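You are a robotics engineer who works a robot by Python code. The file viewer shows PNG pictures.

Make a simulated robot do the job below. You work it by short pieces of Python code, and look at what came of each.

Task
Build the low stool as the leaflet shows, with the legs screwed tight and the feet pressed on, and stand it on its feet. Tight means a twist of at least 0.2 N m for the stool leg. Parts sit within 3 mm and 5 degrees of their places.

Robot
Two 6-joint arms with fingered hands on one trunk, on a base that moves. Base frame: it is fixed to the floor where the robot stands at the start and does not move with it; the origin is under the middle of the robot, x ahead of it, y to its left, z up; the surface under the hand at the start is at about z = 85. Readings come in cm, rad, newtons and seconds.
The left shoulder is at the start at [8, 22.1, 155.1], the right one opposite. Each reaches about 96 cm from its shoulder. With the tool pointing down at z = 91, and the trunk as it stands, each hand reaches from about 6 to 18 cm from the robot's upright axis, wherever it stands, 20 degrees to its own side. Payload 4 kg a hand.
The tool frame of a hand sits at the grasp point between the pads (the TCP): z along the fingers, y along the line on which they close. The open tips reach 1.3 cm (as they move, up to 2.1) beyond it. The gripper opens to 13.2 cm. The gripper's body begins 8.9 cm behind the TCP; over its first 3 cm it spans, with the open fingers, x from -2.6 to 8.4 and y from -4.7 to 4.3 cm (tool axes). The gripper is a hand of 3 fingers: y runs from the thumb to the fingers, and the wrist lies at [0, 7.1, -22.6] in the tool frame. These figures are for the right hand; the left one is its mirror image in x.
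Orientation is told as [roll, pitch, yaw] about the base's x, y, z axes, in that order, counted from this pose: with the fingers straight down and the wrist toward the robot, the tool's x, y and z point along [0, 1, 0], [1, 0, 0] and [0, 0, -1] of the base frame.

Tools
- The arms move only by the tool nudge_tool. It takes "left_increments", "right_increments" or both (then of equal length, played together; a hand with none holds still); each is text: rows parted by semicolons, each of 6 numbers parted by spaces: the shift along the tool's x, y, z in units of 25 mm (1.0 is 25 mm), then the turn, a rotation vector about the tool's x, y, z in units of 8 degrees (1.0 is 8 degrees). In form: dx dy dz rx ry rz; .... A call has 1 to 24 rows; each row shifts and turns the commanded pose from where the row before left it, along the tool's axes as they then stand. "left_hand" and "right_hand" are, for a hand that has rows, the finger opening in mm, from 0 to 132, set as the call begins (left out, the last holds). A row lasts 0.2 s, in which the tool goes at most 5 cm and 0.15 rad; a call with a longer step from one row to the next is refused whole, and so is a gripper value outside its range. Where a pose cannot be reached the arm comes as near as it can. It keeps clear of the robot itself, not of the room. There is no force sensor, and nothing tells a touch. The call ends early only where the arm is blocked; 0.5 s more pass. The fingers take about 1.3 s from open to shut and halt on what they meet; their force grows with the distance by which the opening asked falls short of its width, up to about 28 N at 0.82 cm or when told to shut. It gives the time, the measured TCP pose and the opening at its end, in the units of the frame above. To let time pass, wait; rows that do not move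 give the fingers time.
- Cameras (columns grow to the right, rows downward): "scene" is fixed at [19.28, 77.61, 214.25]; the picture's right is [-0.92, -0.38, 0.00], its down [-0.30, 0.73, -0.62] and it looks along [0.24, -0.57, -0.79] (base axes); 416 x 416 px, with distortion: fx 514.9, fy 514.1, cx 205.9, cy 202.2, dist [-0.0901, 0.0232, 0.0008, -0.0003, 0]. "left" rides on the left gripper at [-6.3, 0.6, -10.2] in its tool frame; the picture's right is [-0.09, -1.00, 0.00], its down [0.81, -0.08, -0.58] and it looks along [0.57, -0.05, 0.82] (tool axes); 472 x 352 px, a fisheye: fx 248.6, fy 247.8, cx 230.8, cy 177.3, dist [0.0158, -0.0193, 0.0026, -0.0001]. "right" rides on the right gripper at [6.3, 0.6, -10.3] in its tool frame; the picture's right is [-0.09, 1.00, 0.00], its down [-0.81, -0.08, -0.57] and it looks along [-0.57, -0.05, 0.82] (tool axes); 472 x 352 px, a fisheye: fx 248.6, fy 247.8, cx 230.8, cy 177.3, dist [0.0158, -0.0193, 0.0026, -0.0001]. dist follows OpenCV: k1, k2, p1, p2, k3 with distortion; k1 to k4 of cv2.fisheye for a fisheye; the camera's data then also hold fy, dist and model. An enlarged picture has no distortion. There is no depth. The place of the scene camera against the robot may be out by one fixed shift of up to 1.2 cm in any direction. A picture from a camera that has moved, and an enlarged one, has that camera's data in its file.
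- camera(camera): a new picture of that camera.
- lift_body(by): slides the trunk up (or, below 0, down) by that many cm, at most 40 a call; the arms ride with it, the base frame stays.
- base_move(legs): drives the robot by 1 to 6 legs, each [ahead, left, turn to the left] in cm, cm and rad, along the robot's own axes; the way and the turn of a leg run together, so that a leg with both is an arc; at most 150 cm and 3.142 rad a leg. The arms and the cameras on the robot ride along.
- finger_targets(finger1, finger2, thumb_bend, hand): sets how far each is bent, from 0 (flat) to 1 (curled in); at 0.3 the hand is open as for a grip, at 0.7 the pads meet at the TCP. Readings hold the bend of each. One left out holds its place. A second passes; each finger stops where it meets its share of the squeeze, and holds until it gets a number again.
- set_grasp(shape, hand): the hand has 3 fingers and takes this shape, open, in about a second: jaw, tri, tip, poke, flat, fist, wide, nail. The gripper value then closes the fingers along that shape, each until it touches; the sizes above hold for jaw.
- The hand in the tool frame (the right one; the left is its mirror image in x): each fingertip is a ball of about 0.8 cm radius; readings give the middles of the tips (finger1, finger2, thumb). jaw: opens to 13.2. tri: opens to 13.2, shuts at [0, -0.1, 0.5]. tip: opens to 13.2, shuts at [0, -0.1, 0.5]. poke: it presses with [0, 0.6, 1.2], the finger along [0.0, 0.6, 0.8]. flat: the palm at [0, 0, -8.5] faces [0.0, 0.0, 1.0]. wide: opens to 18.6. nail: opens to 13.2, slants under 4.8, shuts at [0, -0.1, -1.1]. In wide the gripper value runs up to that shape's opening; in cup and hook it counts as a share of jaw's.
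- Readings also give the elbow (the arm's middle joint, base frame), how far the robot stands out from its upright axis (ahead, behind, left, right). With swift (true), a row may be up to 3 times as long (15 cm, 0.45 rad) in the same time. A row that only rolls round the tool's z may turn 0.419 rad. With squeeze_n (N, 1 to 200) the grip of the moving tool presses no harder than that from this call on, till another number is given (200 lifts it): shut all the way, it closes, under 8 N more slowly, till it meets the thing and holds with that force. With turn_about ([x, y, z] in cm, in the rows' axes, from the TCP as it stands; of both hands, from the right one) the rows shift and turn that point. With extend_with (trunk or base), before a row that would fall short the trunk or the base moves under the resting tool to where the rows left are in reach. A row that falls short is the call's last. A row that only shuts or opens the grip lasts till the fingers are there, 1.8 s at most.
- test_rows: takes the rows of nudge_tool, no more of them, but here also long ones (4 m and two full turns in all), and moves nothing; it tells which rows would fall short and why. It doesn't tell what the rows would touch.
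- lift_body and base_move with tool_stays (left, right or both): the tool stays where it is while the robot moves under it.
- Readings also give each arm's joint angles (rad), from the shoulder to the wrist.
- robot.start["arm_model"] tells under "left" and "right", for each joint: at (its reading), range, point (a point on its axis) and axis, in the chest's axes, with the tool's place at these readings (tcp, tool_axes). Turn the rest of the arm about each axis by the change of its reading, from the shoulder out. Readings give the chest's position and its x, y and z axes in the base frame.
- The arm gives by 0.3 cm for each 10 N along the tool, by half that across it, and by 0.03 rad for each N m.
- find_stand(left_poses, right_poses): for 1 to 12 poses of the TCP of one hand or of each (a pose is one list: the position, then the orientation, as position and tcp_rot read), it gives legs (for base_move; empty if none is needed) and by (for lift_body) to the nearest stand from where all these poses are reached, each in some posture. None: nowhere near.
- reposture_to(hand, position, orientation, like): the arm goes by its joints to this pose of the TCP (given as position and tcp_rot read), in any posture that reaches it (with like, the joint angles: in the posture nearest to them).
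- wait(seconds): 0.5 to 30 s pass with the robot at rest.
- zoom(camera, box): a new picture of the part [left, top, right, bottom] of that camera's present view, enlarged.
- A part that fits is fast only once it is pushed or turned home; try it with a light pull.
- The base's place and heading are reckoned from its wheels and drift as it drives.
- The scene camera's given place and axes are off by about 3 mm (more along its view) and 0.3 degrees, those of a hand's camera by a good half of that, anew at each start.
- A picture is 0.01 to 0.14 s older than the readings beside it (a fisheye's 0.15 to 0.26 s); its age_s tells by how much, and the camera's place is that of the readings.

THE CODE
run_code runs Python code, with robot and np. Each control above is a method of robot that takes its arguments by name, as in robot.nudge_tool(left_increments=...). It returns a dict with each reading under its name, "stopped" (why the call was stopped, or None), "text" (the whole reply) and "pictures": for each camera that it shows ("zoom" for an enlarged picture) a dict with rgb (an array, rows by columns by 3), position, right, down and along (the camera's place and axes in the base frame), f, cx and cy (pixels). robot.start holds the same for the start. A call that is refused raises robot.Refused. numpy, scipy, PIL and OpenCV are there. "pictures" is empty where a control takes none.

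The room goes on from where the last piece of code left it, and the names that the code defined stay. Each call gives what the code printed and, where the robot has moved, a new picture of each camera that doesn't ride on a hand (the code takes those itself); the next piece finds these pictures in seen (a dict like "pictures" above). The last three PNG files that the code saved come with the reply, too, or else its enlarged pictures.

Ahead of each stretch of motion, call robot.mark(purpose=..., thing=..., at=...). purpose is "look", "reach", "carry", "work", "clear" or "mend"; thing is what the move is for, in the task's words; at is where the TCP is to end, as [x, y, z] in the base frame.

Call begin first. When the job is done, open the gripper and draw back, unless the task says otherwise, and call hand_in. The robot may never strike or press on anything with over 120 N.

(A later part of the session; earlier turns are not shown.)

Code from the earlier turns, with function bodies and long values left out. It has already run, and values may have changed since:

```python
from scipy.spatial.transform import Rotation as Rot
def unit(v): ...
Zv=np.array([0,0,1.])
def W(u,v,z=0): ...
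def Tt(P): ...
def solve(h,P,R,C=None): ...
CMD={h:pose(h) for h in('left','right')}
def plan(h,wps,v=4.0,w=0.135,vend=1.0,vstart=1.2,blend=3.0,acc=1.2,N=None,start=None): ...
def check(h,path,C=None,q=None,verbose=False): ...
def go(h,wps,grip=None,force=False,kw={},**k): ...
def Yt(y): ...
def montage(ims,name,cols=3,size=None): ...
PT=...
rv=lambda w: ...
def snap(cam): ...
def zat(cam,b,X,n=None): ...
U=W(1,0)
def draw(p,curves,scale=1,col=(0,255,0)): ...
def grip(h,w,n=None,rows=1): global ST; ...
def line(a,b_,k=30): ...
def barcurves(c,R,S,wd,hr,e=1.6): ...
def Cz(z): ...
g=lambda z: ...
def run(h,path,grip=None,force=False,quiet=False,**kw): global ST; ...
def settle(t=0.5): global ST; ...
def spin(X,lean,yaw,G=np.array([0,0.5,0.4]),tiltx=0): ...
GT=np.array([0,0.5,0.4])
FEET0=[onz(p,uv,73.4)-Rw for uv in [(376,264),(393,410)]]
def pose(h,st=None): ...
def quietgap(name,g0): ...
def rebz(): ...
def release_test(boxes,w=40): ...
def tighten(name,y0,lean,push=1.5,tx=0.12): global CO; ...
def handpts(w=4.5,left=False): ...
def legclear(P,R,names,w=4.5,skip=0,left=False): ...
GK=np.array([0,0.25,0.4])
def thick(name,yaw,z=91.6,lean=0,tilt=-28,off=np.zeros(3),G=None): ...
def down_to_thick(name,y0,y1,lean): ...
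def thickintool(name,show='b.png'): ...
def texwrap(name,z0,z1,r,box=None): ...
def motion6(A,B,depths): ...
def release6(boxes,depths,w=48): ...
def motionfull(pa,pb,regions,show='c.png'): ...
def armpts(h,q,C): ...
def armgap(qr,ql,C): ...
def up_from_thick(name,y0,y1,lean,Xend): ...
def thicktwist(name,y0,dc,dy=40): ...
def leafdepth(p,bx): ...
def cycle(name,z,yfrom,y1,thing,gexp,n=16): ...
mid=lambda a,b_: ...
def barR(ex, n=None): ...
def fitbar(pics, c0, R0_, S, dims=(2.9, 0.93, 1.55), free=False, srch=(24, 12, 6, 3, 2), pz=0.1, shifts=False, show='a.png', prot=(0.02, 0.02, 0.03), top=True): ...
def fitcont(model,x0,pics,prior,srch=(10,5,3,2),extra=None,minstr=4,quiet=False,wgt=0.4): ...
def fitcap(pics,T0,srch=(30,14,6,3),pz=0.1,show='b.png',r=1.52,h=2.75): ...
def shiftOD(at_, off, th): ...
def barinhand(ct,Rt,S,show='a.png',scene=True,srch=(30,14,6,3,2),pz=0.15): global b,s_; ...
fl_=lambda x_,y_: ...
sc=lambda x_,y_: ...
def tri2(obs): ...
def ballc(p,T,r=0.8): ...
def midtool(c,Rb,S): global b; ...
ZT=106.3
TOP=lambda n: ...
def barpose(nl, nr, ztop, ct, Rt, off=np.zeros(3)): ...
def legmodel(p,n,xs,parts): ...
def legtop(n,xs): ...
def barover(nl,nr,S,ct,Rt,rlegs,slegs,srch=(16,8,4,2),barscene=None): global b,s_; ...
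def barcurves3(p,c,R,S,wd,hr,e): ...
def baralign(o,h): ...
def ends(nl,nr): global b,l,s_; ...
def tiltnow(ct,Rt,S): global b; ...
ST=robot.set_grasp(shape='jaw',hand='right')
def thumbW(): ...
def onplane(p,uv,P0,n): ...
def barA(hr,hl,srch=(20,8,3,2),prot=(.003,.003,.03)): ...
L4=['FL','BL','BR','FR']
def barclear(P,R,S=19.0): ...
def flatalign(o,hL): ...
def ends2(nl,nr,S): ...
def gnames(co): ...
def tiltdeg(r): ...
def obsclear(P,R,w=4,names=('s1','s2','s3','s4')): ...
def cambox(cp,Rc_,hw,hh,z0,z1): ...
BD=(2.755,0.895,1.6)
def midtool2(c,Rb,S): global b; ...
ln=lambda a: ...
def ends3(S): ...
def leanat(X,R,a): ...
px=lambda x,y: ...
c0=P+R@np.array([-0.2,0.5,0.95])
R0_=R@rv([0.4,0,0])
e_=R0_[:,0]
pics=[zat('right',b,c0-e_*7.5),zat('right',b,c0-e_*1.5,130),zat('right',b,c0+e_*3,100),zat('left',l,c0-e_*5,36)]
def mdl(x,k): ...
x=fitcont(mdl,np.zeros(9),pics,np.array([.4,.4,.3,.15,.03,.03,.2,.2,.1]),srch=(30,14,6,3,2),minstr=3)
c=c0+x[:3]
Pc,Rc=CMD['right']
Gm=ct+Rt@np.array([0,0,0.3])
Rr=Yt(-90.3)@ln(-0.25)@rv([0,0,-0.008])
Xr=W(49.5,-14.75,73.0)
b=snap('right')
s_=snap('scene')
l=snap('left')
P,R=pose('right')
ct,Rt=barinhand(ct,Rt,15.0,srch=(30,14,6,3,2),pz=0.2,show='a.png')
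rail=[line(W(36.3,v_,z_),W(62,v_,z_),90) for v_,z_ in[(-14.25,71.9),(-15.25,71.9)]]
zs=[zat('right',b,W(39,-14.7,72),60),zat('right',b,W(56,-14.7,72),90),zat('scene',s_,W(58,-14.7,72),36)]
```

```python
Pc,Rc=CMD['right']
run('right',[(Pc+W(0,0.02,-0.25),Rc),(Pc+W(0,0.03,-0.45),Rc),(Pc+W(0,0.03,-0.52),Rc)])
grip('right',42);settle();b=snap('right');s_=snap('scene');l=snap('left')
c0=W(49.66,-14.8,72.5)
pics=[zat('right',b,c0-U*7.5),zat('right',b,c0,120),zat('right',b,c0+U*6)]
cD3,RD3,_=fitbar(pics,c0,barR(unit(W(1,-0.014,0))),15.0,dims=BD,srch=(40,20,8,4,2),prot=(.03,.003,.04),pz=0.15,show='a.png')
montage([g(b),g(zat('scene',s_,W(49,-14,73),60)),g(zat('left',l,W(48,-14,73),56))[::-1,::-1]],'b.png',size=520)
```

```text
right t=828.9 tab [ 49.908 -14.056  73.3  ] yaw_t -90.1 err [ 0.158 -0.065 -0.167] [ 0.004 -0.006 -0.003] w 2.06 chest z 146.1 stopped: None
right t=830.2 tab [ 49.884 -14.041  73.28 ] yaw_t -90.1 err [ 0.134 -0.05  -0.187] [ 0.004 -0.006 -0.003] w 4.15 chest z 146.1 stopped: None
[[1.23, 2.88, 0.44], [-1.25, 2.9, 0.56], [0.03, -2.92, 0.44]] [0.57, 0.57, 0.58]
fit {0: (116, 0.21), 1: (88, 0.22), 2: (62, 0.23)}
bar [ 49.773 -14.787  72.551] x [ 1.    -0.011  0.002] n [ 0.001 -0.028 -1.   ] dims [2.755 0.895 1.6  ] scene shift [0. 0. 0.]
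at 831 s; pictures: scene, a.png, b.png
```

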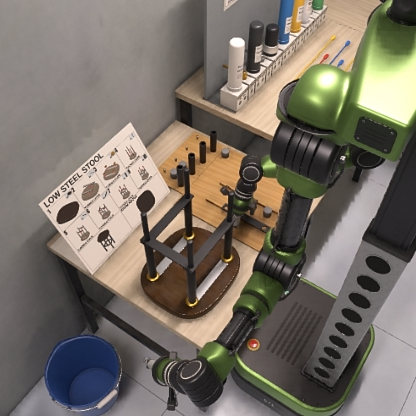

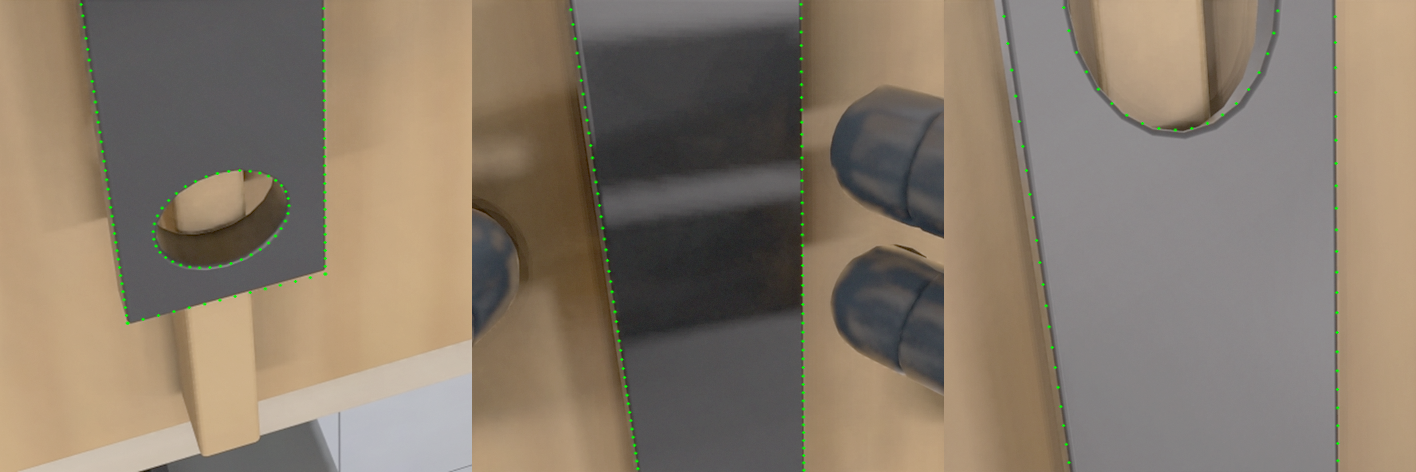

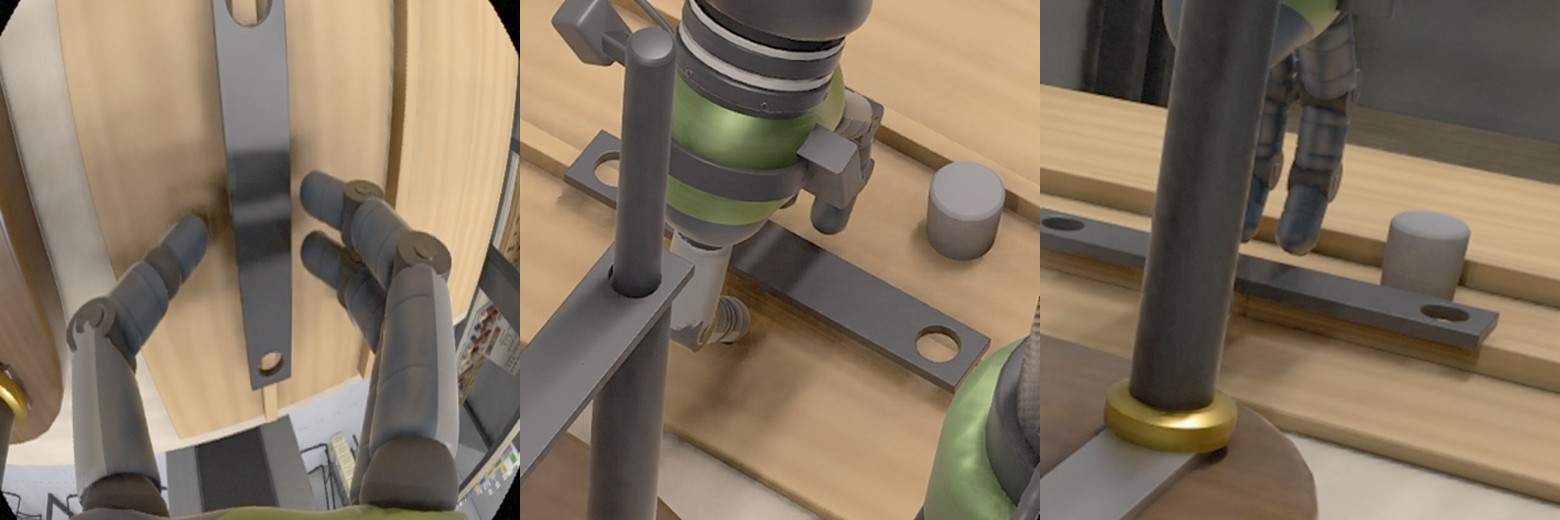

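```python
Pc,Rc=CMD['right'];Rg=barR(unit(RD3[:,0]*[1,1,0]))
Pg=np.r_[cD3[:2],72.78]+W(-0.2,0.04,0)
robot.mark(purpose='reach',thing='short black bar',at=Pg.tolist())
go('right',[(Pc+W(-0.1,-0.6,0),Rc@ln(0.08)),(Pg,Rg)],v=1.0,w=0.07,vstart=0.7,vend=0.4,blend=0.5);settle()
mt=midtool2(cD3,Rg,15.0)
```

```text
right t=832.2 tab [ 49.834 -14.605  72.68 ] yaw_t -90.7 err [ 0.261  0.142 -0.1  ] [ 0.     0.    -0.002] w 4.2 chest z 146.1 stopped: None
fit {0: (118, 0.26), 1: (84, 0.25), 2: (52, 0.03)}
bar [ 49.939 -14.674  72.62 ] x [ 1.    -0.013  0.   ] n [ 0.  0. -1.] dims [2.755 0.895 1.6  ] scene shift [0. 0. 0.]
mid-plane in tool [0.125 0.062 0.351] yaw off 0.0003930424029460554 [[1.23, 2.88, 0.44], [-1.25, 2.9, 0.56], [0.01, -2.94, 0.38]]
at 833 s; pictures: scene, a.png
```

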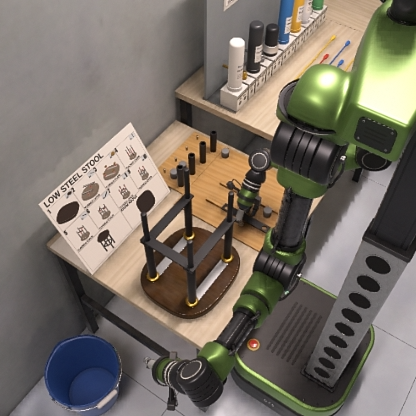

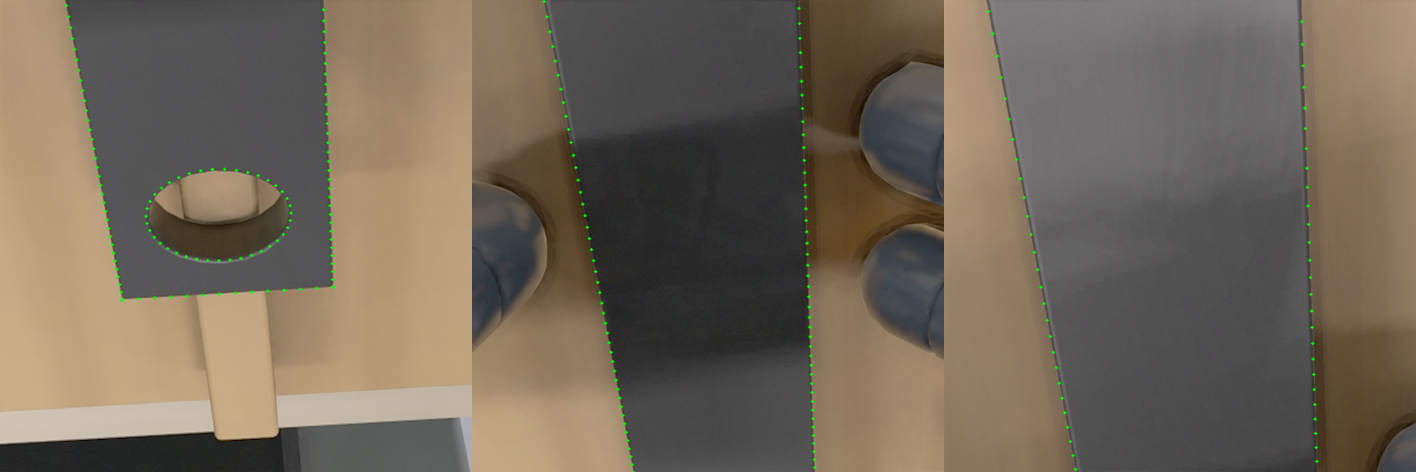

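```python
grip('right',0,11)
robot.mark(purpose='carry',thing='short black bar',at=np.r_[mid('FR','BR')[:2],95.0].tolist())
Pc,Rc=CMD['right']
go('right',[(Pc+W(0,0,2.2),Rc)],v=0.7,vstart=0.4,vend=0.5,acc=0.3);settle()
print(ST['right_fingertips'],ST['right_bend'])
ct,Rt=barinhand(np.array([0.12,0.05,0.08]),np.eye(3),15.0,srch=(40,20,10,6,3,2))
Rv=barR(unit((PT['BR']-PT['FR'])*[1,1,0]));Pv=np.r_[mid('FR','BR')[:2],ZT+2.0]-Rv@ct+W(0.2,-0.3,0)
Pc,Rc=CMD['right']
wps=[(W(51,-13.5,88),Yt(-91)@ln(0.02)),(W(53,-6.5,109),Yt(-91)@ln(0.1)),(Pv+W(0,-2,1.0),Rv@ln(0.03)),(Pv,Rv)]
path=plan('right',wps,v=3.0,w=0.12,vstart=0.7,vend=0.6,acc=0.5,blend=3)
cl=np.array([(min(legclear(p,r,L4,w=2.8).values()),barclear(p,r,15.0),obsclear(p,r)) for k,(p,r) in enumerate(path)]);print(cl.min(0),check('right',path)[:2],len(path))
```

```text
right t=834.2 tab [ 49.812 -14.599  72.65 ] yaw_t -90.7 err [ 0.239  0.148 -0.13 ] [-0.002  0.    -0.002] w 2.48 chest z 146.1 stopped: None
[[1.15, 1.98, 0.48], [-1.17, 2.06, 0.48], [-0.02, -2.04, 0.36]] [0.63, 0.63, 0.62]
right t=835.4 tab [ 49.67  -14.743  74.78 ] yaw_t -90.7 err [ 0.097  0.004 -0.2  ] [ 0.     0.    -0.002] w 2.48 chest z 146.1 stopped: None
[[1.15, 1.98, 0.48], [-1.17, 2.06, 0.48], [-0.02, -2.04, 0.36]] [0.63, 0.63, 0.62]
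fit {0: (120, 0.42), 1: (103, 0.28), 2: (53, 0.28), 3: (251, 0.27)}
bar [ 49.709 -14.864  74.701] x [ 1.    -0.012 -0.003] n [-0.003  0.022 -1.   ] dims [2.755 0.895 1.6  ] scene shift [-0.135  0.368 -0.075]
ct [0.031 0.122 0.079] rot [ 0.024 -0.003 -0.   ]
[ 5.1  1.4 19. ] (0.188, 0.08) 19
at 836 s; pictures: scene, a.png
```

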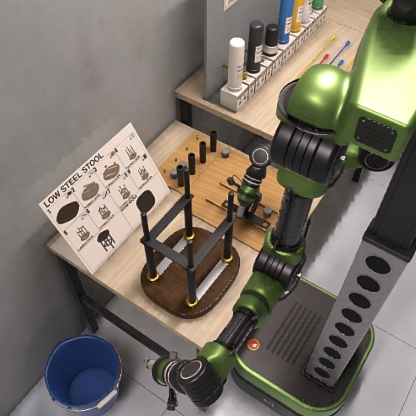

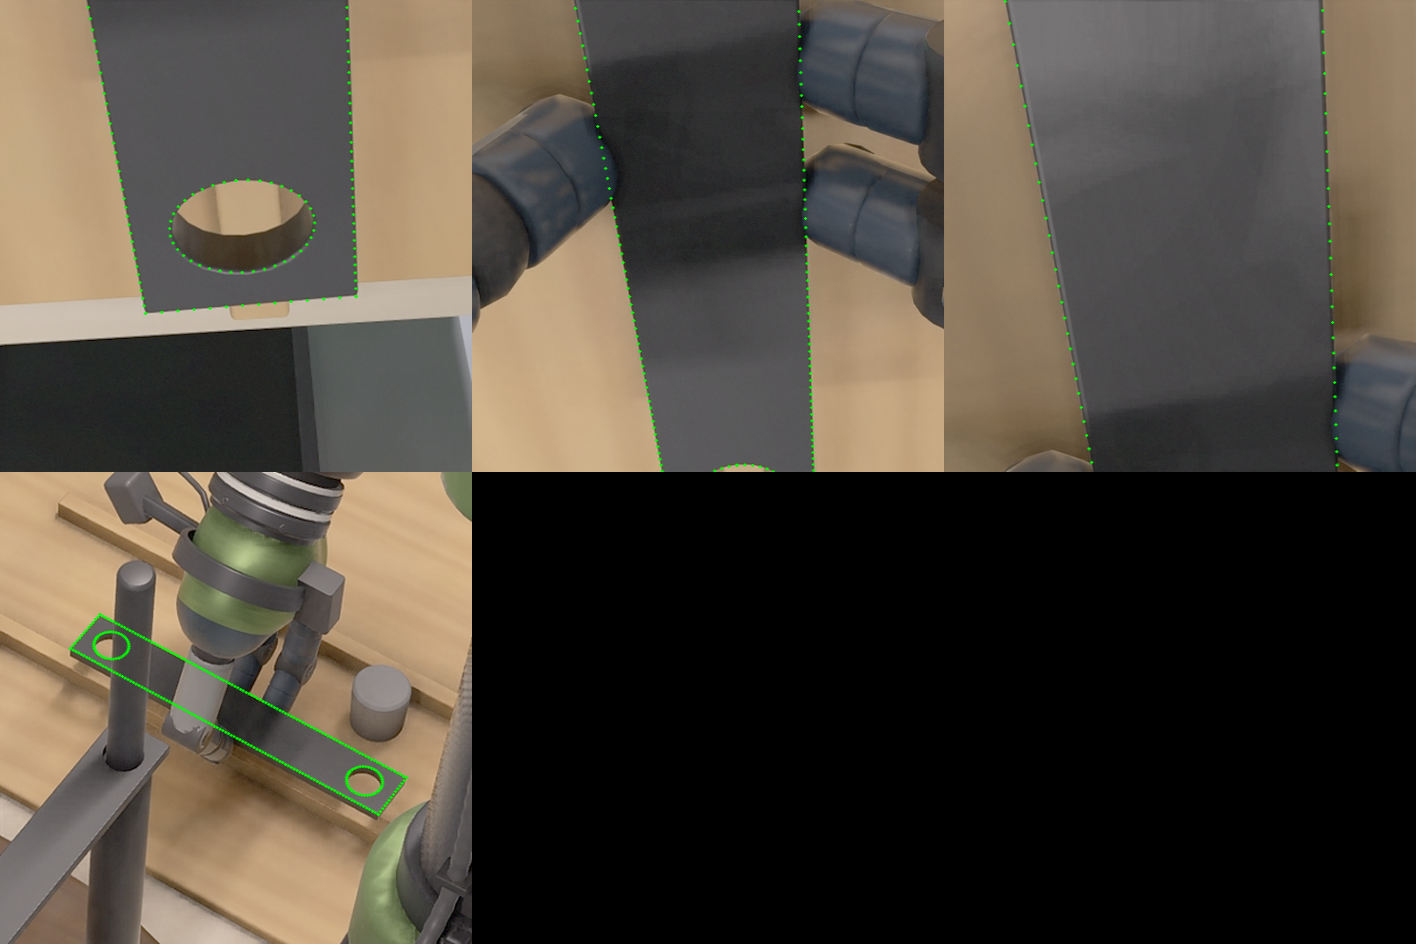

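```python
run('right',path);settle();print(ST['right_fingertips'])
ct,Rt=barinhand(ct,Rt,15.0,srch=(40,20,8,3,2),show=None);l=snap('left')
RL=[('FL',85,[('K',77,90)]),('FL',100,[('T',96,105.5),('O',)])]
SL_=[('BR',99,[('K',84,91.5),('T',95.5,104)]),('FR',99,[('K',84,91.5),('T',95.5,104)]),('FL',100,[('T',96,105.5),('O',)]),('BL',100,[('T',96,105.5),('O',)])]
o=barover('FR','BR',15.0,ct,Rt,RL,SL_,srch=(30,14,6,3,2));ct,Rt=o[5],o[6];ends3(15.0)
```

```text
right t=840.6 tab [ 53.686   2.882 108.05 ] yaw_t -91.0 err [ 0.198 -0.1   -0.329] [0.002 0.001 0.   ] w 2.48 chest z 146.05 stopped: None
[[1.15, 1.98, 0.48], [-1.17, 2.06, 0.48], [-0.05, -1.98, 0.41]]
fit {0: (118, 0.48), 1: (114, 0.6), 2: (51, 0.34), 3: (293, 0.23)}
bar [ 53.671   2.781 107.916] x [ 1.    -0.012  0.005] n [ 0.005  0.017 -1.   ] dims [2.755 0.895 1.6  ] scene shift [-0.104  0.293 -0.068]
ct [-0.009  0.08   0.134] rot [ 0.015  0.006 -0.005]
fit {0: (172, 0.54), 1: (118, 0.26), 2: (54, 0.57), 3: (202, 0.23), 4: (403, 0.24), 5: (60, 0.22), 6: (90, 0.01), 7: (105, 0.26), 8: (107, 0.25), 9: (90, 0.37), 10: (88, 0.23)}
ct [0.087 0.083 0.071] rot [ 0.019  0.004 -0.007] stool [ 0.013 -0.033  0.001  0.002  0.     0.029] cam [ 0.235 -0.271  0.075] [-0.003 -0.     0.004]
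hole-top L [0.181 0.017 1.571] R [0.174 0.055 1.618] normal [ 0.003  0.021 -1.   ]
at 841 s; pictures: scene, a.png, b.png
```

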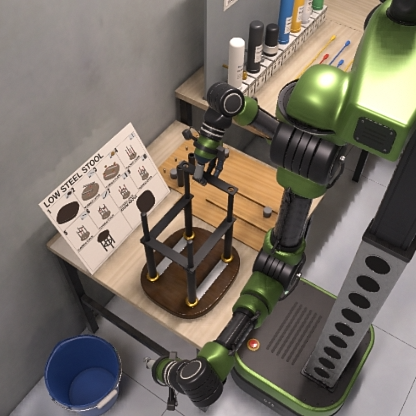

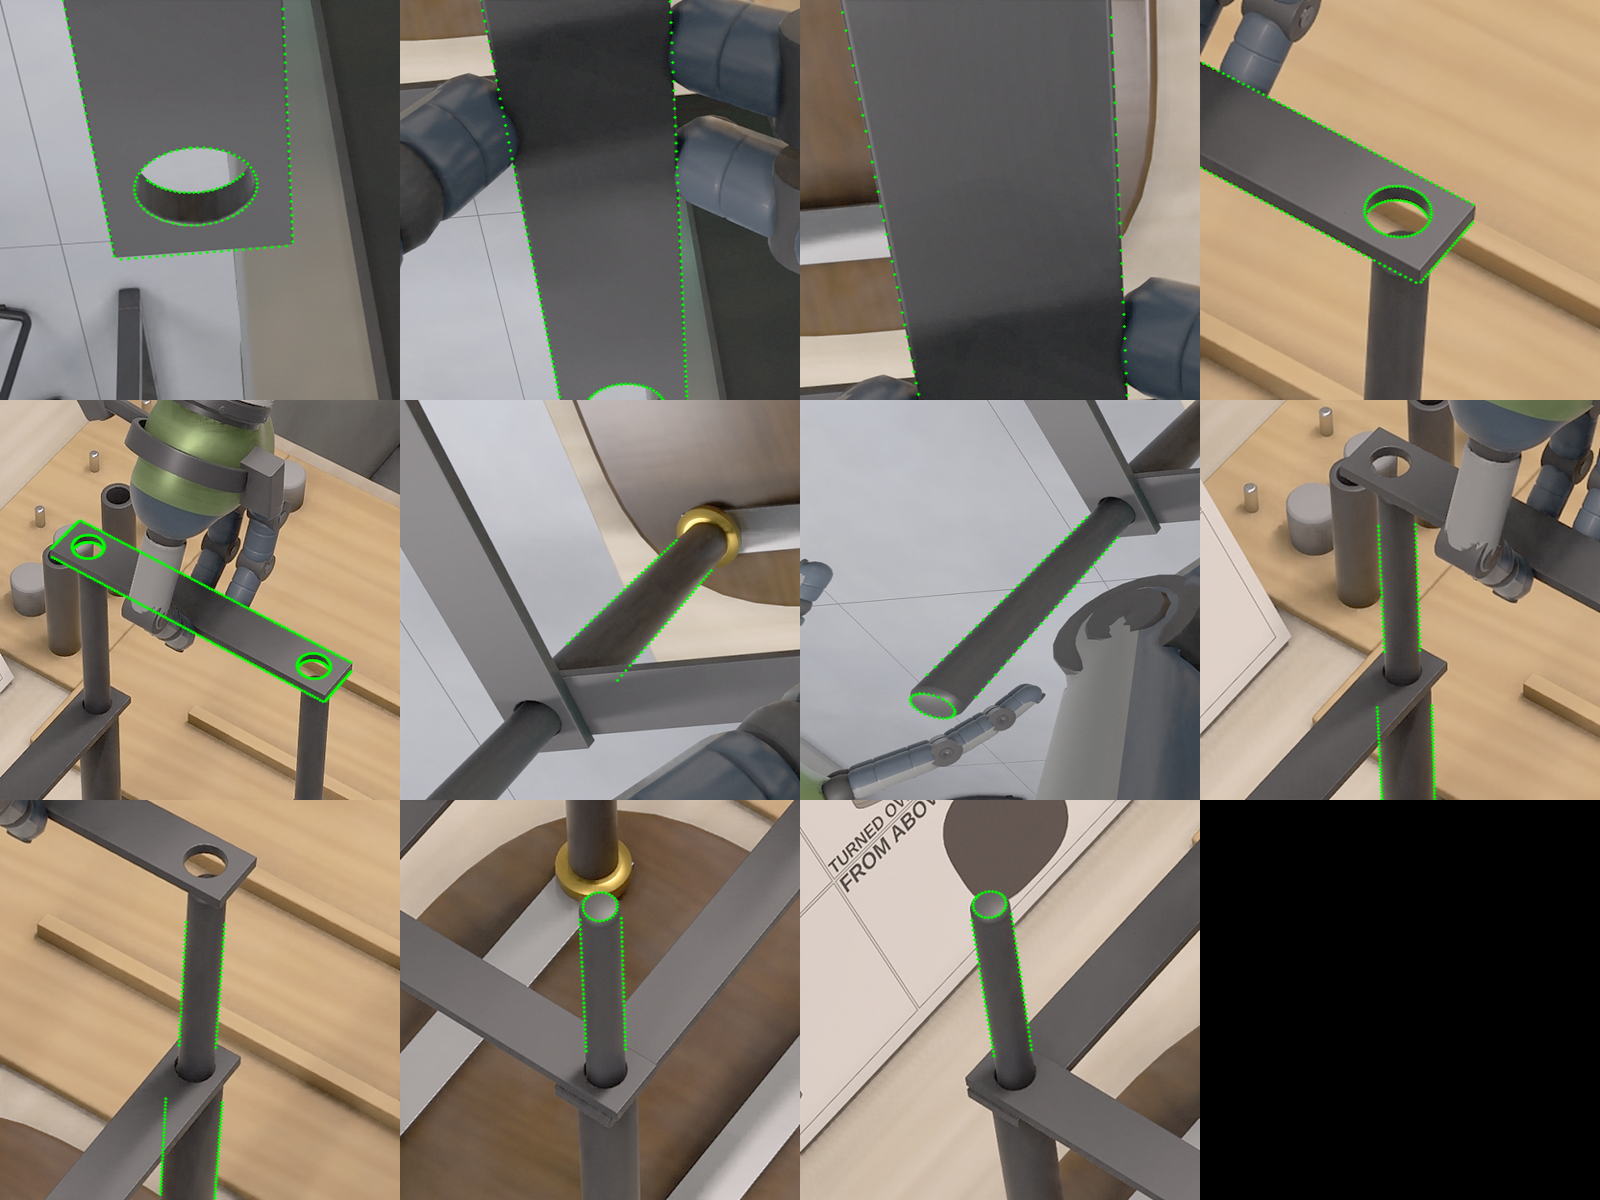

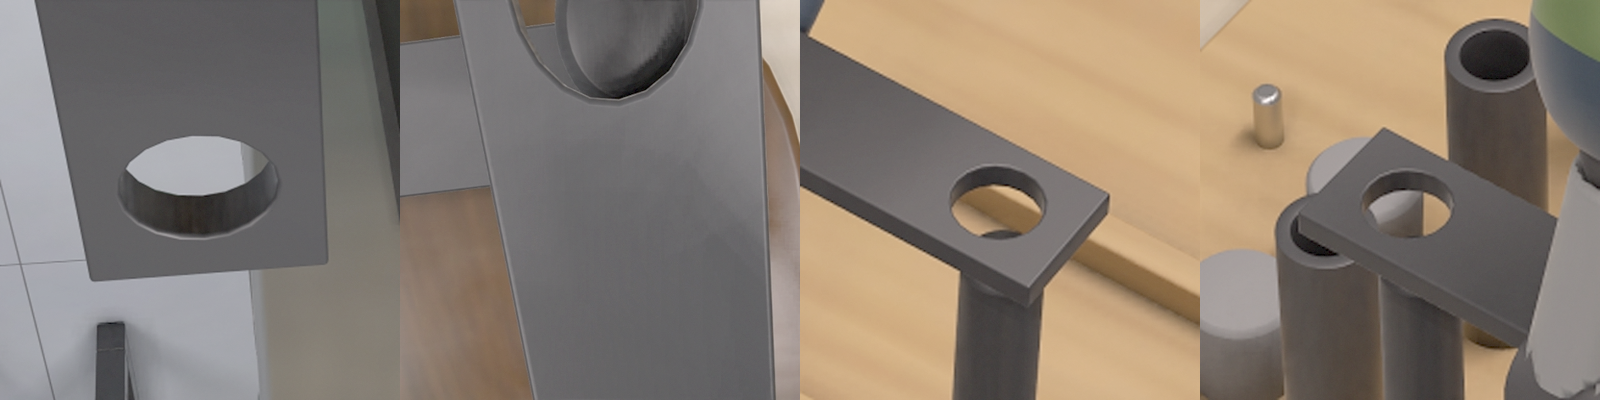

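```python
Pc,Rc=CMD['right']
go('right',[(Pc+W(-0.17,-0.08,-0.75),Rc)],v=0.6,vstart=0.5,vend=0.3);settle()
o=barover('FR','BR',15.0,ct,Rt,RL,SL_,srch=(20,10,4,2));ct,Rt=o[5],o[6];ends3(15.0)
import os;os.remove('a.png')
```

```text
right t=841.9 tab [ 53.408   2.984 107.53 ] yaw_t -91.0 err [ 0.089  0.083 -0.099] [0.002 0.001 0.   ] w 2.45 chest z 146.05 stopped: None
fit {0: (171, 0.44), 1: (115, 0.21), 2: (53, 0.44), 3: (205, 0.21), 4: (412, 0.22), 5: (60, 0.23), 6: (89, 0.02), 7: (105, 0.23), 8: (106, 0.23), 9: (90, 0.51), 10: (89, 0.2)}
ct [0.105 0.072 0.071] rot [ 0.019  0.    -0.003] stool [ 0.008 -0.017  0.001  0.002 -0.     0.06 ] cam [ 0.177 -0.137  0.15 ] [-0.001  0.     0.005]
hole-top L [-0.017  0.034  0.932] R [-0.026 -0.017  0.933] normal [-0.     0.021 -1.   ]
at 842 s; pictures: scene, b.png
```

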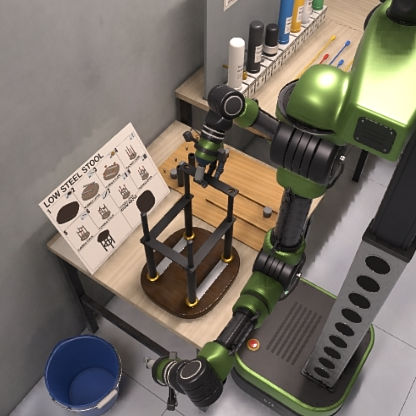

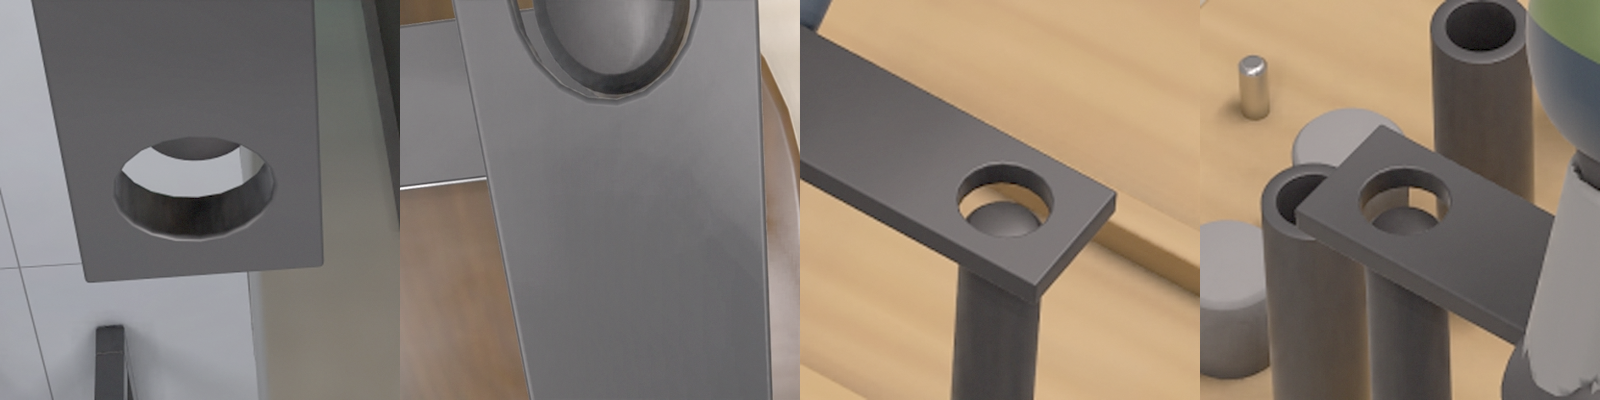

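```python
Pc,Rc=CMD['right'];P1=Pc+W(0,-0.03,0)
run('right',[(P1-Zv*0.3,Rc),(P1-Zv*0.7,Rc),(P1-Zv*1.2,Rc),(P1-Zv*1.8,Rc)]);settle()
print(ST['right_fingertips']);z_,sl=tiltnow(ct,Rt,15.0);s_=snap('scene');ends3(15.0)
```

```text
right t=843.5 tab [ 53.361   2.871 105.73 ] yaw_t -91.0 err [ 0.042  0.    -0.099] [0.002 0.001 0.   ] w 2.45 chest z 146.05 stopped: None
[[1.15, 1.98, 0.48], [-1.17, 2.06, 0.48], [0.07, -2.1, 0.41]]
bar z 105.66 slope -0.011 in tool [0.105 0.071 0.051]
at 844 s; pictures: scene, b.png
```

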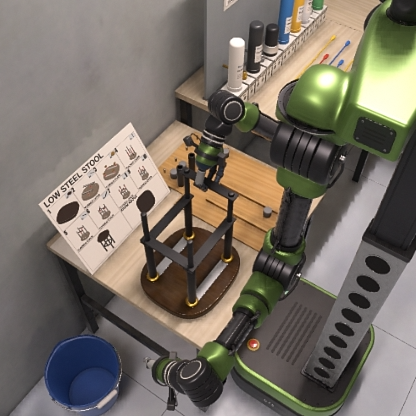

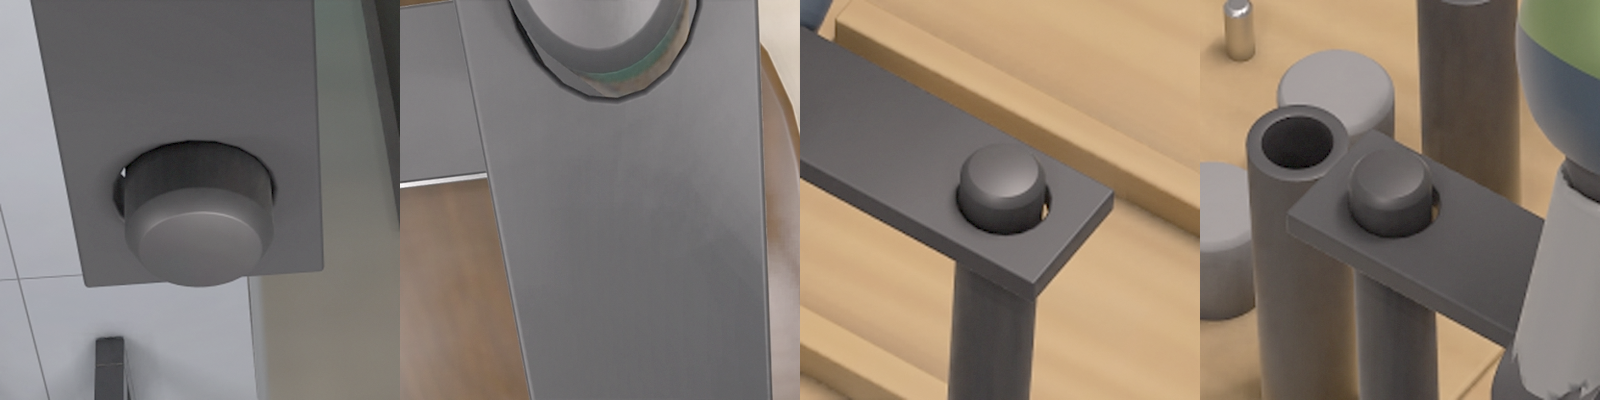

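```python
Pc,Rc=CMD['right'];Gm=ct+np.array([0,0,0.3]);X0=Pc+Rc@Gm+W(0.06,0,0)
go('right',[leanat(X0-Zv*1.5,Rc,0.0),leanat(X0-Zv*8.2,Rc,0.165)],v=1.2,vstart=0.5,vend=0.6,acc=0.4,blend=1);settle()
z_,sl=tiltnow(ct,Rt,15.0);print(ST['right_fingertips'])
assert abs(z_-97.45)<0.4 and abs(sl)<0.05
go('right',[leanat(X0-Zv*9.0,Rc,0.18),leanat(X0-Zv*10.75,Rc,0.18)],v=0.6,vstart=0.4,vend=0.3,acc=0.3,blend=0.5);settle()
print(ST['right_fingertips']);tiltnow(ct,Rt,15.0);s_=snap('scene');l=snap('left')
montage([g(zat('scene',s_,W(54,3,98),80)),g(zat('left',l,W(54,3,95),90))[::-1,::-1],g(b)],'b.png',size=520)
```

```text
right t=846.1 tab [53.426  2.855 97.47 ] yaw_t -91.0 err [ 0.049  0.046 -0.166] [-0.    -0.003 -0.001] w 2.46 chest z 146.05 stopped: None
bar z 97.33 slope -0.004 in tool [0.105 0.049 0.081]
[[1.2, 1.92, 0.45], [-1.27, 1.9, 0.42], [0.07, -2.1, 0.41]]
right t=848.1 tab [53.492  2.695 94.88 ] yaw_t -91.0 err [ 0.115 -0.108 -0.206] [-0.002 -0.004 -0.   ] w 2.46 chest z 146.05 stopped: None
[[1.2, 1.92, 0.45], [-1.27, 1.9, 0.42], [0.07, -2.1, 0.41]]
bar z 95.10 slope -0.085 in tool [ 0.125  0.109 -0.238]
at 849 s; pictures: scene, b.png
```

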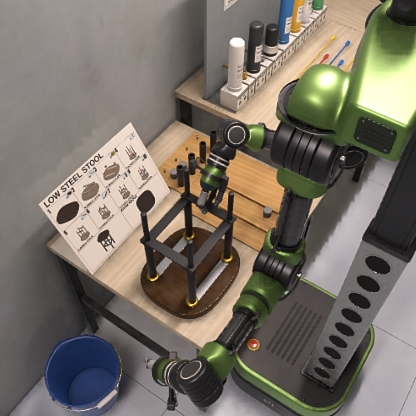

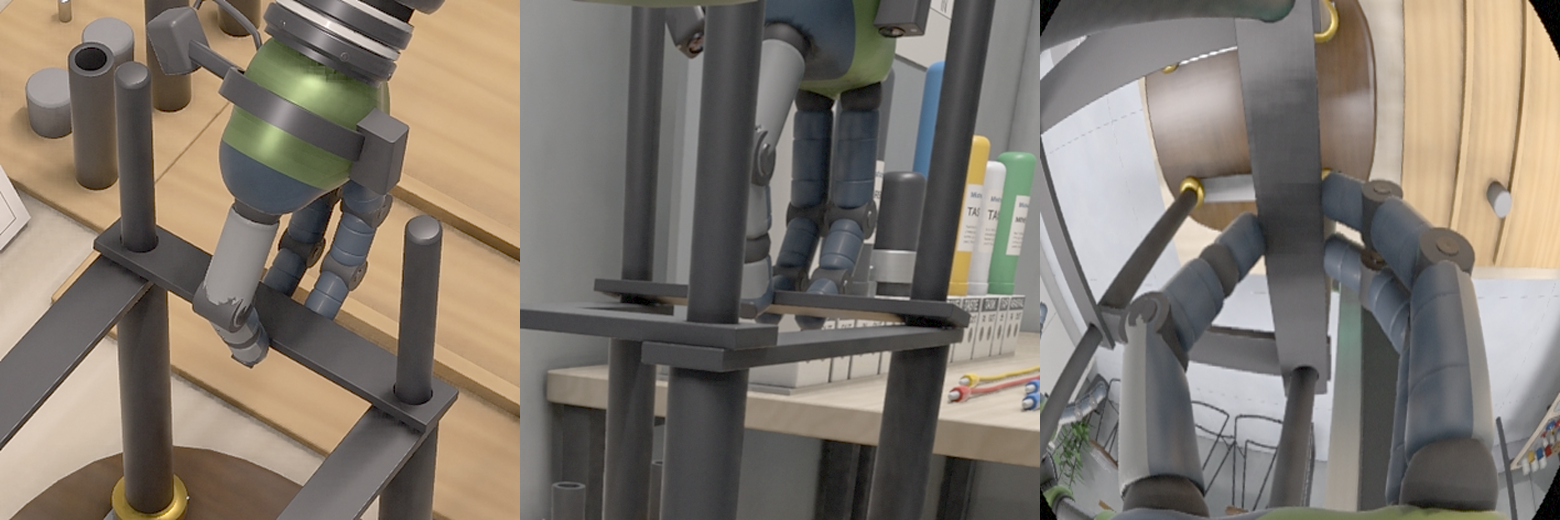

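```python
Pc,Rc=CMD['right']
robot.mark(purpose='clear',thing='short black bar',at=(Pc+Zv*6).tolist())
grip('right',42);settle();s_=snap('scene');l=snap('left')
montage([g(zat('scene',s_,W(54,3,96),70)),g(zat('left',l,W(54,3,95),90))[::-1,::-1],g(zat('scene',s_,W(78,-26,75),100))],'b.png',size=520)
print(GK,GT,FEET0 if not isinstance(FEET0,dict) else {k:Tt(v) for k,v in FEET0.items()})
yws=list(range(-150,211,20))
print('yaw',yws)
FT={'f1':W(44.7,-21,72.6),'f2':W(71.8,-36,72.6),'f3':W(81.3,-22.2,72.6),'f4':W(81.6,-17.4,72.6)}
for cz in(143,146,151):
    C=Cz(cz);print('trunk',cz)
    for nm,X in [(n,np.r_[PT[n][:2],79]) for n in('s1','s4')]+[(n,np.r_[PT[n][:2],115.5]) for n in L4]+[(n+'f',np.r_[PT[n][:2],109.5]) for n in L4]+list(FT.items()):
        print('%4s'%nm,' '.join('%5.2f'%max(solve('right',X,Yt(y),C)[1],-0.99) for y in yws))
```

```text
right t=849.7 tab [53.36   2.595 94.97 ] yaw_t -91.0 err [-0.017 -0.209 -0.116] [-0.002 -0.004 -0.   ] w 4.3 chest z 146.05 stopped: None
[[1.18, 2.81, 0.51], [-1.19, 2.8, 0.52], [0.06, -3.03, 0.42]] [0.58, 0.58, 0.57]
[0.   0.25 0.4 ] [0.  0.5 0.4] [array([ 74.925, -38.611,  73.291]), array([ 76.239, -34.015,  73.291])]
yaw [-150, -130, -110, -90, -70, -50, -30, -10, 10, 30, 50, 70, 90, 110, 130, 150, 170, 190, 210]
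trunk 143
  s1  0.25  0.73  0.89  0.70  0.55 -0.02 -0.07 -0.11 -0.12 -0.12 -0.10 -0.05  0.37  0.60  0.77  0.96  0.56  0.03  0.25
  s4  0.75  0.83  0.64  0.47  0.35 -0.01 -0.05 -0.06 -0.06 -0.03  0.34  0.41  0.56  0.75  0.93  0.50 -0.02  0.28  0.75
  FL  0.21  0.09 -0.11  0.16  0.18  0.06 -0.11 -0.32 -0.56 -0.82 -0.99 -0.99 -0.99 -0.74 -0.49 -0.26 -0.05  0.10  0.21
  BL  0.23 -0.07  0.09  0.36  0.25  0.12 -0.05 -0.24 -0.40 -0.48 -0.42 -0.46 -0.45 -0.32 -0.14  0.04  0.19  0.32  0.23
  BR  0.01 -0.05  0.12  0.04 -0.10 -0.29 -0.52 -0.77 -0.99 -0.99 -0.99 -0.99 -0.84 -0.58 -0.35 -0.15  0.01  0.10  0.01
  FR -0.04 -0.07 -0.01 -0.06 -0.16 -0.31 -0.49 -0.70 -0.93 -0.99 -0.99 -0.99 -0.99 -0.86 -0.64 -0.44 -0.26 -0.13 -0.04
 FLf  0.33  0.12 -0.10  0.20  0.29  0.16  0.00 -0.22 -0.46 -0.71 -0.97 -0.99 -0.89 -0.63 -0.39 -0.15  0.05  0.20  0.33
 BLf  0.27 -0.07  0.11  0.44  0.35  0.20  0.05 -0.12 -0.25 -0.20 -0.29 -0.14 -0.27 -0.19 -0.03  0.13  0.28  0.42  0.27
 BRf  0.03 -0.04  0.24  0.16  0.02 -0.18 -0.42 -0.69 -0.99 -0.99 -0.99 -0.99 -0.76 -0.48 -0.24 -0.02  0.13  0.24  0.03
 FRf  0.15 -0.05  0.03  0.12  0.01 -0.17 -0.39 -0.64 -0.91 -0.99 -0.99 -0.99 -0.99 -0.83 -0.56 -0.32 -0.11  0.05  0.15
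  f1  0.07  0.65  0.70  0.71  0.47  0.28  0.12  0.01 -0.07 -0.09 -0.04  0.06  0.19  0.37  0.58  0.73  0.67  0.47  0.07
  f2  0.87  0.93  0.73  0.55  0.44 -0.00 -0.25 -0.05 -0.05 -0.02  0.42  0.50  0.65  0.85  1.03  0.59 -0.01  0.37  0.87
  f3  0.58  0.38 -0.04 -0.11 -0.18 -0.23 -0.27 -0.30 -0.31 -0.30 -0.27 -0.22 -0.17 -0.11 -0.04  0.43  0.56 -0.09  0.58
  f4  0.46 -0.02 -0.06 -0.13 -0.19 -0.25 -0.30 -0.33 -0.34 -0.33 -0.31 -0.27 -0.21 -0.15 -0.09 -0.08  0.41 -0.00  0.46
trunk 146
  s1  0.28  0.80  0.79  0.60 -0.03 -0.08 -0.13 -0.17 -0.18 -0.18 -0.15 -0.11 -0.06  0.40  0.69  0.85  0.62  0.05  0.28
  s4  0.81  0.92  0.73  0.55 -0.02 -0.08 -0.11 -0.12 -0.12 -0.09 -0.05  0.39  0.66  0.83  0.98  0.56 -0.00  0.32  0.81
  FL  0.26  0.10 -0.10  0.18  0.24  0.11 -0.05 -0.27 -0.51 -0.77 -0.99 -0.99 -0.97 -0.69 -0.44 -0.21  0.00  0.15  0.26
  BL  0.25 -0.07  0.10  0.41  0.30  0.16  0.00 -0.19 -0.33 -0.37 -0.39 -0.30 -0.37 -0.26 -0.09  0.09  0.24  0.37  0.25
  BR  0.02 -0.04  0.19  0.10 -0.04 -0.24 -0.47 -0.74 -0.99 -0.99 -0.99 -0.99 -0.80 -0.54 -0.29 -0.09  0.07  0.17  0.02
  FR  0.06 -0.06  0.01  0.04 -0.07 -0.24 -0.45 -0.68 -0.93 -0.99 -0.99 -0.99 -0.99 -0.85 -0.61 -0.38 -0.19 -0.03  0.06
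 FLf  0.39  0.13 -0.10  0.22  0.35  0.21  0.05 -0.16 -0.39 -0.63 -0.86 -0.97 -0.79 -0.56 -0.32 -0.09  0.10  0.26  0.39
 BLf  0.28 -0.06  0.13  0.46  0.40  0.25  0.09 -0.05 -0.15 -0.26 -0.22 -0.37 -0.08 -0.11  0.03  0.18  0.34  0.48  0.28
 BRf  0.05 -0.03  0.27  0.22  0.08 -0.12 -0.36 -0.63 -0.93 -0.99 -0.99 -0.99 -0.70 -0.43 -0.18  0.04  0.19  0.31  0.05
 FRf  0.24 -0.04  0.05  0.21  0.08 -0.09 -0.32 -0.59 -0.88 -0.99 -0.99 -0.99 -0.99 -0.79 -0.51 -0.25 -0.03  0.13  0.24
  f1  0.09  0.69  0.73  0.77  0.54  0.35  0.20  0.10  0.04  0.02  0.06  0.14  0.27  0.44  0.65  0.76  0.71  0.53  0.09
  f2  0.96  0.86  0.71  0.48 -0.19 -0.08 -0.11 -0.12 -0.11 -0.09 -0.05  0.32  0.63  0.81  0.92  0.66  0.01  0.43  0.96
  f3 -0.03 -0.10 -0.13 -0.18 -0.24 -0.29 -0.34 -0.36 -0.37 -0.36 -0.33 -0.29 -0.23 -0.18 -0.12 -0.10 -0.04 -0.06 -0.07
  f4 -0.15 -0.11 -0.15 -0.20 -0.26 -0.31 -0.36 -0.39 -0.40 -0.39 -0.37 -0.33 -0.28 -0.22 -0.17 -0.12 -0.09 -0.17 -0.15
trunk 151
  s1  0.40  0.57  0.25 -0.06 -0.13 -0.19 -0.23 -0.27 -0.28 -0.28 -0.25 -0.22 -0.16 -0.11 -0.07  0.44  0.62  0.11  0.40
  s4  0.74  0.58 -0.01 -0.08 -0.13 -0.18 -0.21 -0.22 -0.22 -0.20 -0.16 -0.10 -0.23  0.47  0.68  0.69  0.03  0.42  0.74
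  FL  0.37  0.13 -0.10  0.22  0.33  0.20  0.03 -0.18 -0.42 -0.66 -0.90 -0.99 -0.83 -0.58 -0.35 -0.11  0.08  0.24  0.37
  BL  0.28 -0.06  0.12  0.45  0.39  0.24  0.08 -0.08 -0.18 -0.26 -0.15 -0.31 -0.16 -0.14  0.01  0.16  0.32  0.46  0.28
  BR  0.04 -0.03  0.26  0.20  0.06 -0.14 -0.38 -0.65 -0.95 -0.99 -0.99 -0.99 -0.72 -0.45 -0.20  0.02  0.17  0.29  0.04
  FR  0.21 -0.04  0.04  0.18  0.06 -0.12 -0.35 -0.61 -0.89 -0.99 -0.99 -0.99 -0.99 -0.80 -0.53 -0.28 -0.06  0.10  0.21
 FLf  0.49  0.16 -0.09  0.26  0.46  0.31  0.13 -0.06 -0.28 -0.48 -0.65 -0.71 -0.61 -0.42 -0.21  0.01  0.19  0.36  0.49
 BLf  0.32 -0.05  0.15  0.51  0.50  0.34  0.19  0.07 -0.02 -0.05 -0.09 -0.08 -0.11  0.06  0.13  0.27  0.43  0.58  0.32
 BRf  0.07 -0.01  0.31  0.33  0.17 -0.01 -0.26 -0.51 -0.79 -0.99 -0.99 -0.86 -0.58 -0.32 -0.07  0.13  0.30  0.39  0.07
 FRf  0.29 -0.03  0.07  0.35  0.21  0.03 -0.21 -0.48 -0.78 -0.99 -0.99 -0.99 -0.99 -0.68 -0.39 -0.13  0.09  0.25  0.29
  f1  0.15  0.76  0.80  0.85  0.66  0.48  0.35  0.25  0.20  0.19  0.22  0.29  0.41  0.56  0.76  0.83  0.78  0.67  0.15
  f2  0.59  0.36 -0.06 -0.11 -0.16 -0.20 -0.22 -0.23 -0.23 -0.21 -0.17 -0.13 -0.07 -0.08  0.52  0.65  0.08  0.63  0.59
  f3 -0.27 -0.27 -0.27 -0.31 -0.36 -0.41 -0.44 -0.47 -0.47 -0.46 -0.44 -0.40 -0.35 -0.30 -0.27 -0.27 -0.26 -0.22 -0.27
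  f4 -0.27 -0.31 -0.30 -0.33 -0.38 -0.42 -0.47 -0.49 -0.50 -0.50 -0.48 -0.44 -0.39 -0.34 -0.31 -0.30 -0.30 -0.22 -0.27
at 850 s; pictures: scene, b.png
```

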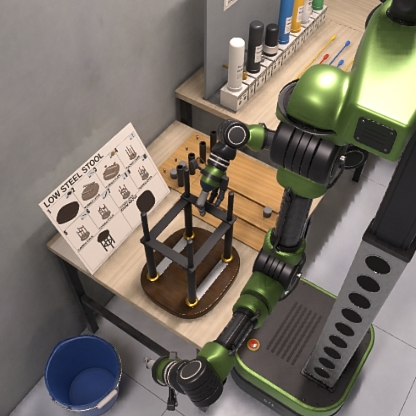

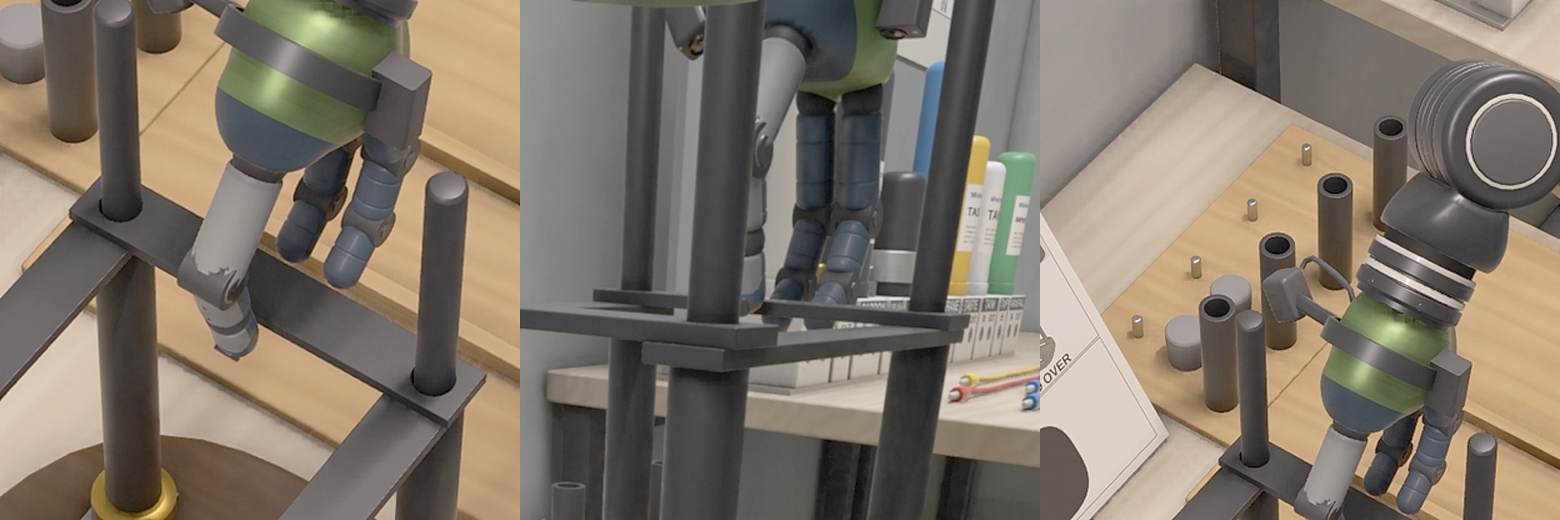

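```python
Pc,Rc=CMD['right']
GS=np.array([0,0.2,0.4])
def overs(n,z,yaw): return spin(np.r_[PT[n][:2],z],0,yaw,G=GS)
Ph,Rh=overs('s1',82.6,-126)
wps=[(Pc+Zv*5.0,Rc),(W(58,-7,100),Yt(-100)@ln(0.1)),(Ph+W(-2,0.5,6),Rh),(Ph,Rh)]
path=plan('right',wps,v=4.0,vstart=1.0,vend=0.8,blend=3)
print([min(legclear(p,r,L4,w=4.2).values()) for k,(p,r) in enumerate(path)],min(obsclear(p,r) for p,r in path),check('right',path)[:2])
run('right',path[:3],quiet=True)
robot.mark(purpose='reach',thing='sleeve',at=(Ph-Zv*5.4).tolist())
run('right',path[3:],grip=42);settle()
b=snap('right');s_=snap('scene')
montage([g(b),g(zat('right',b,PT['s1']-Zv*2,130)),g(zat('scene',s_,PT['s1']-Zv*2,60))],'b.png',size=520)
```

```text
[0.2, 2.1, 3.6, 2.9, 4.3, 6.2, 9.0, 11.9, 14.6, 17.0, 18.6, 19.1, 19.4] 1.9 (0.476, 0.16)
right t=854.1 tab [ 77.572 -15.208  82.91 ] yaw_t -126.0 err [-0.014 -0.07  -0.09 ] [0.002 0.001 0.001] w 4.32 chest z 146.01 stopped: None
at 855 s; pictures: scene, b.png
```

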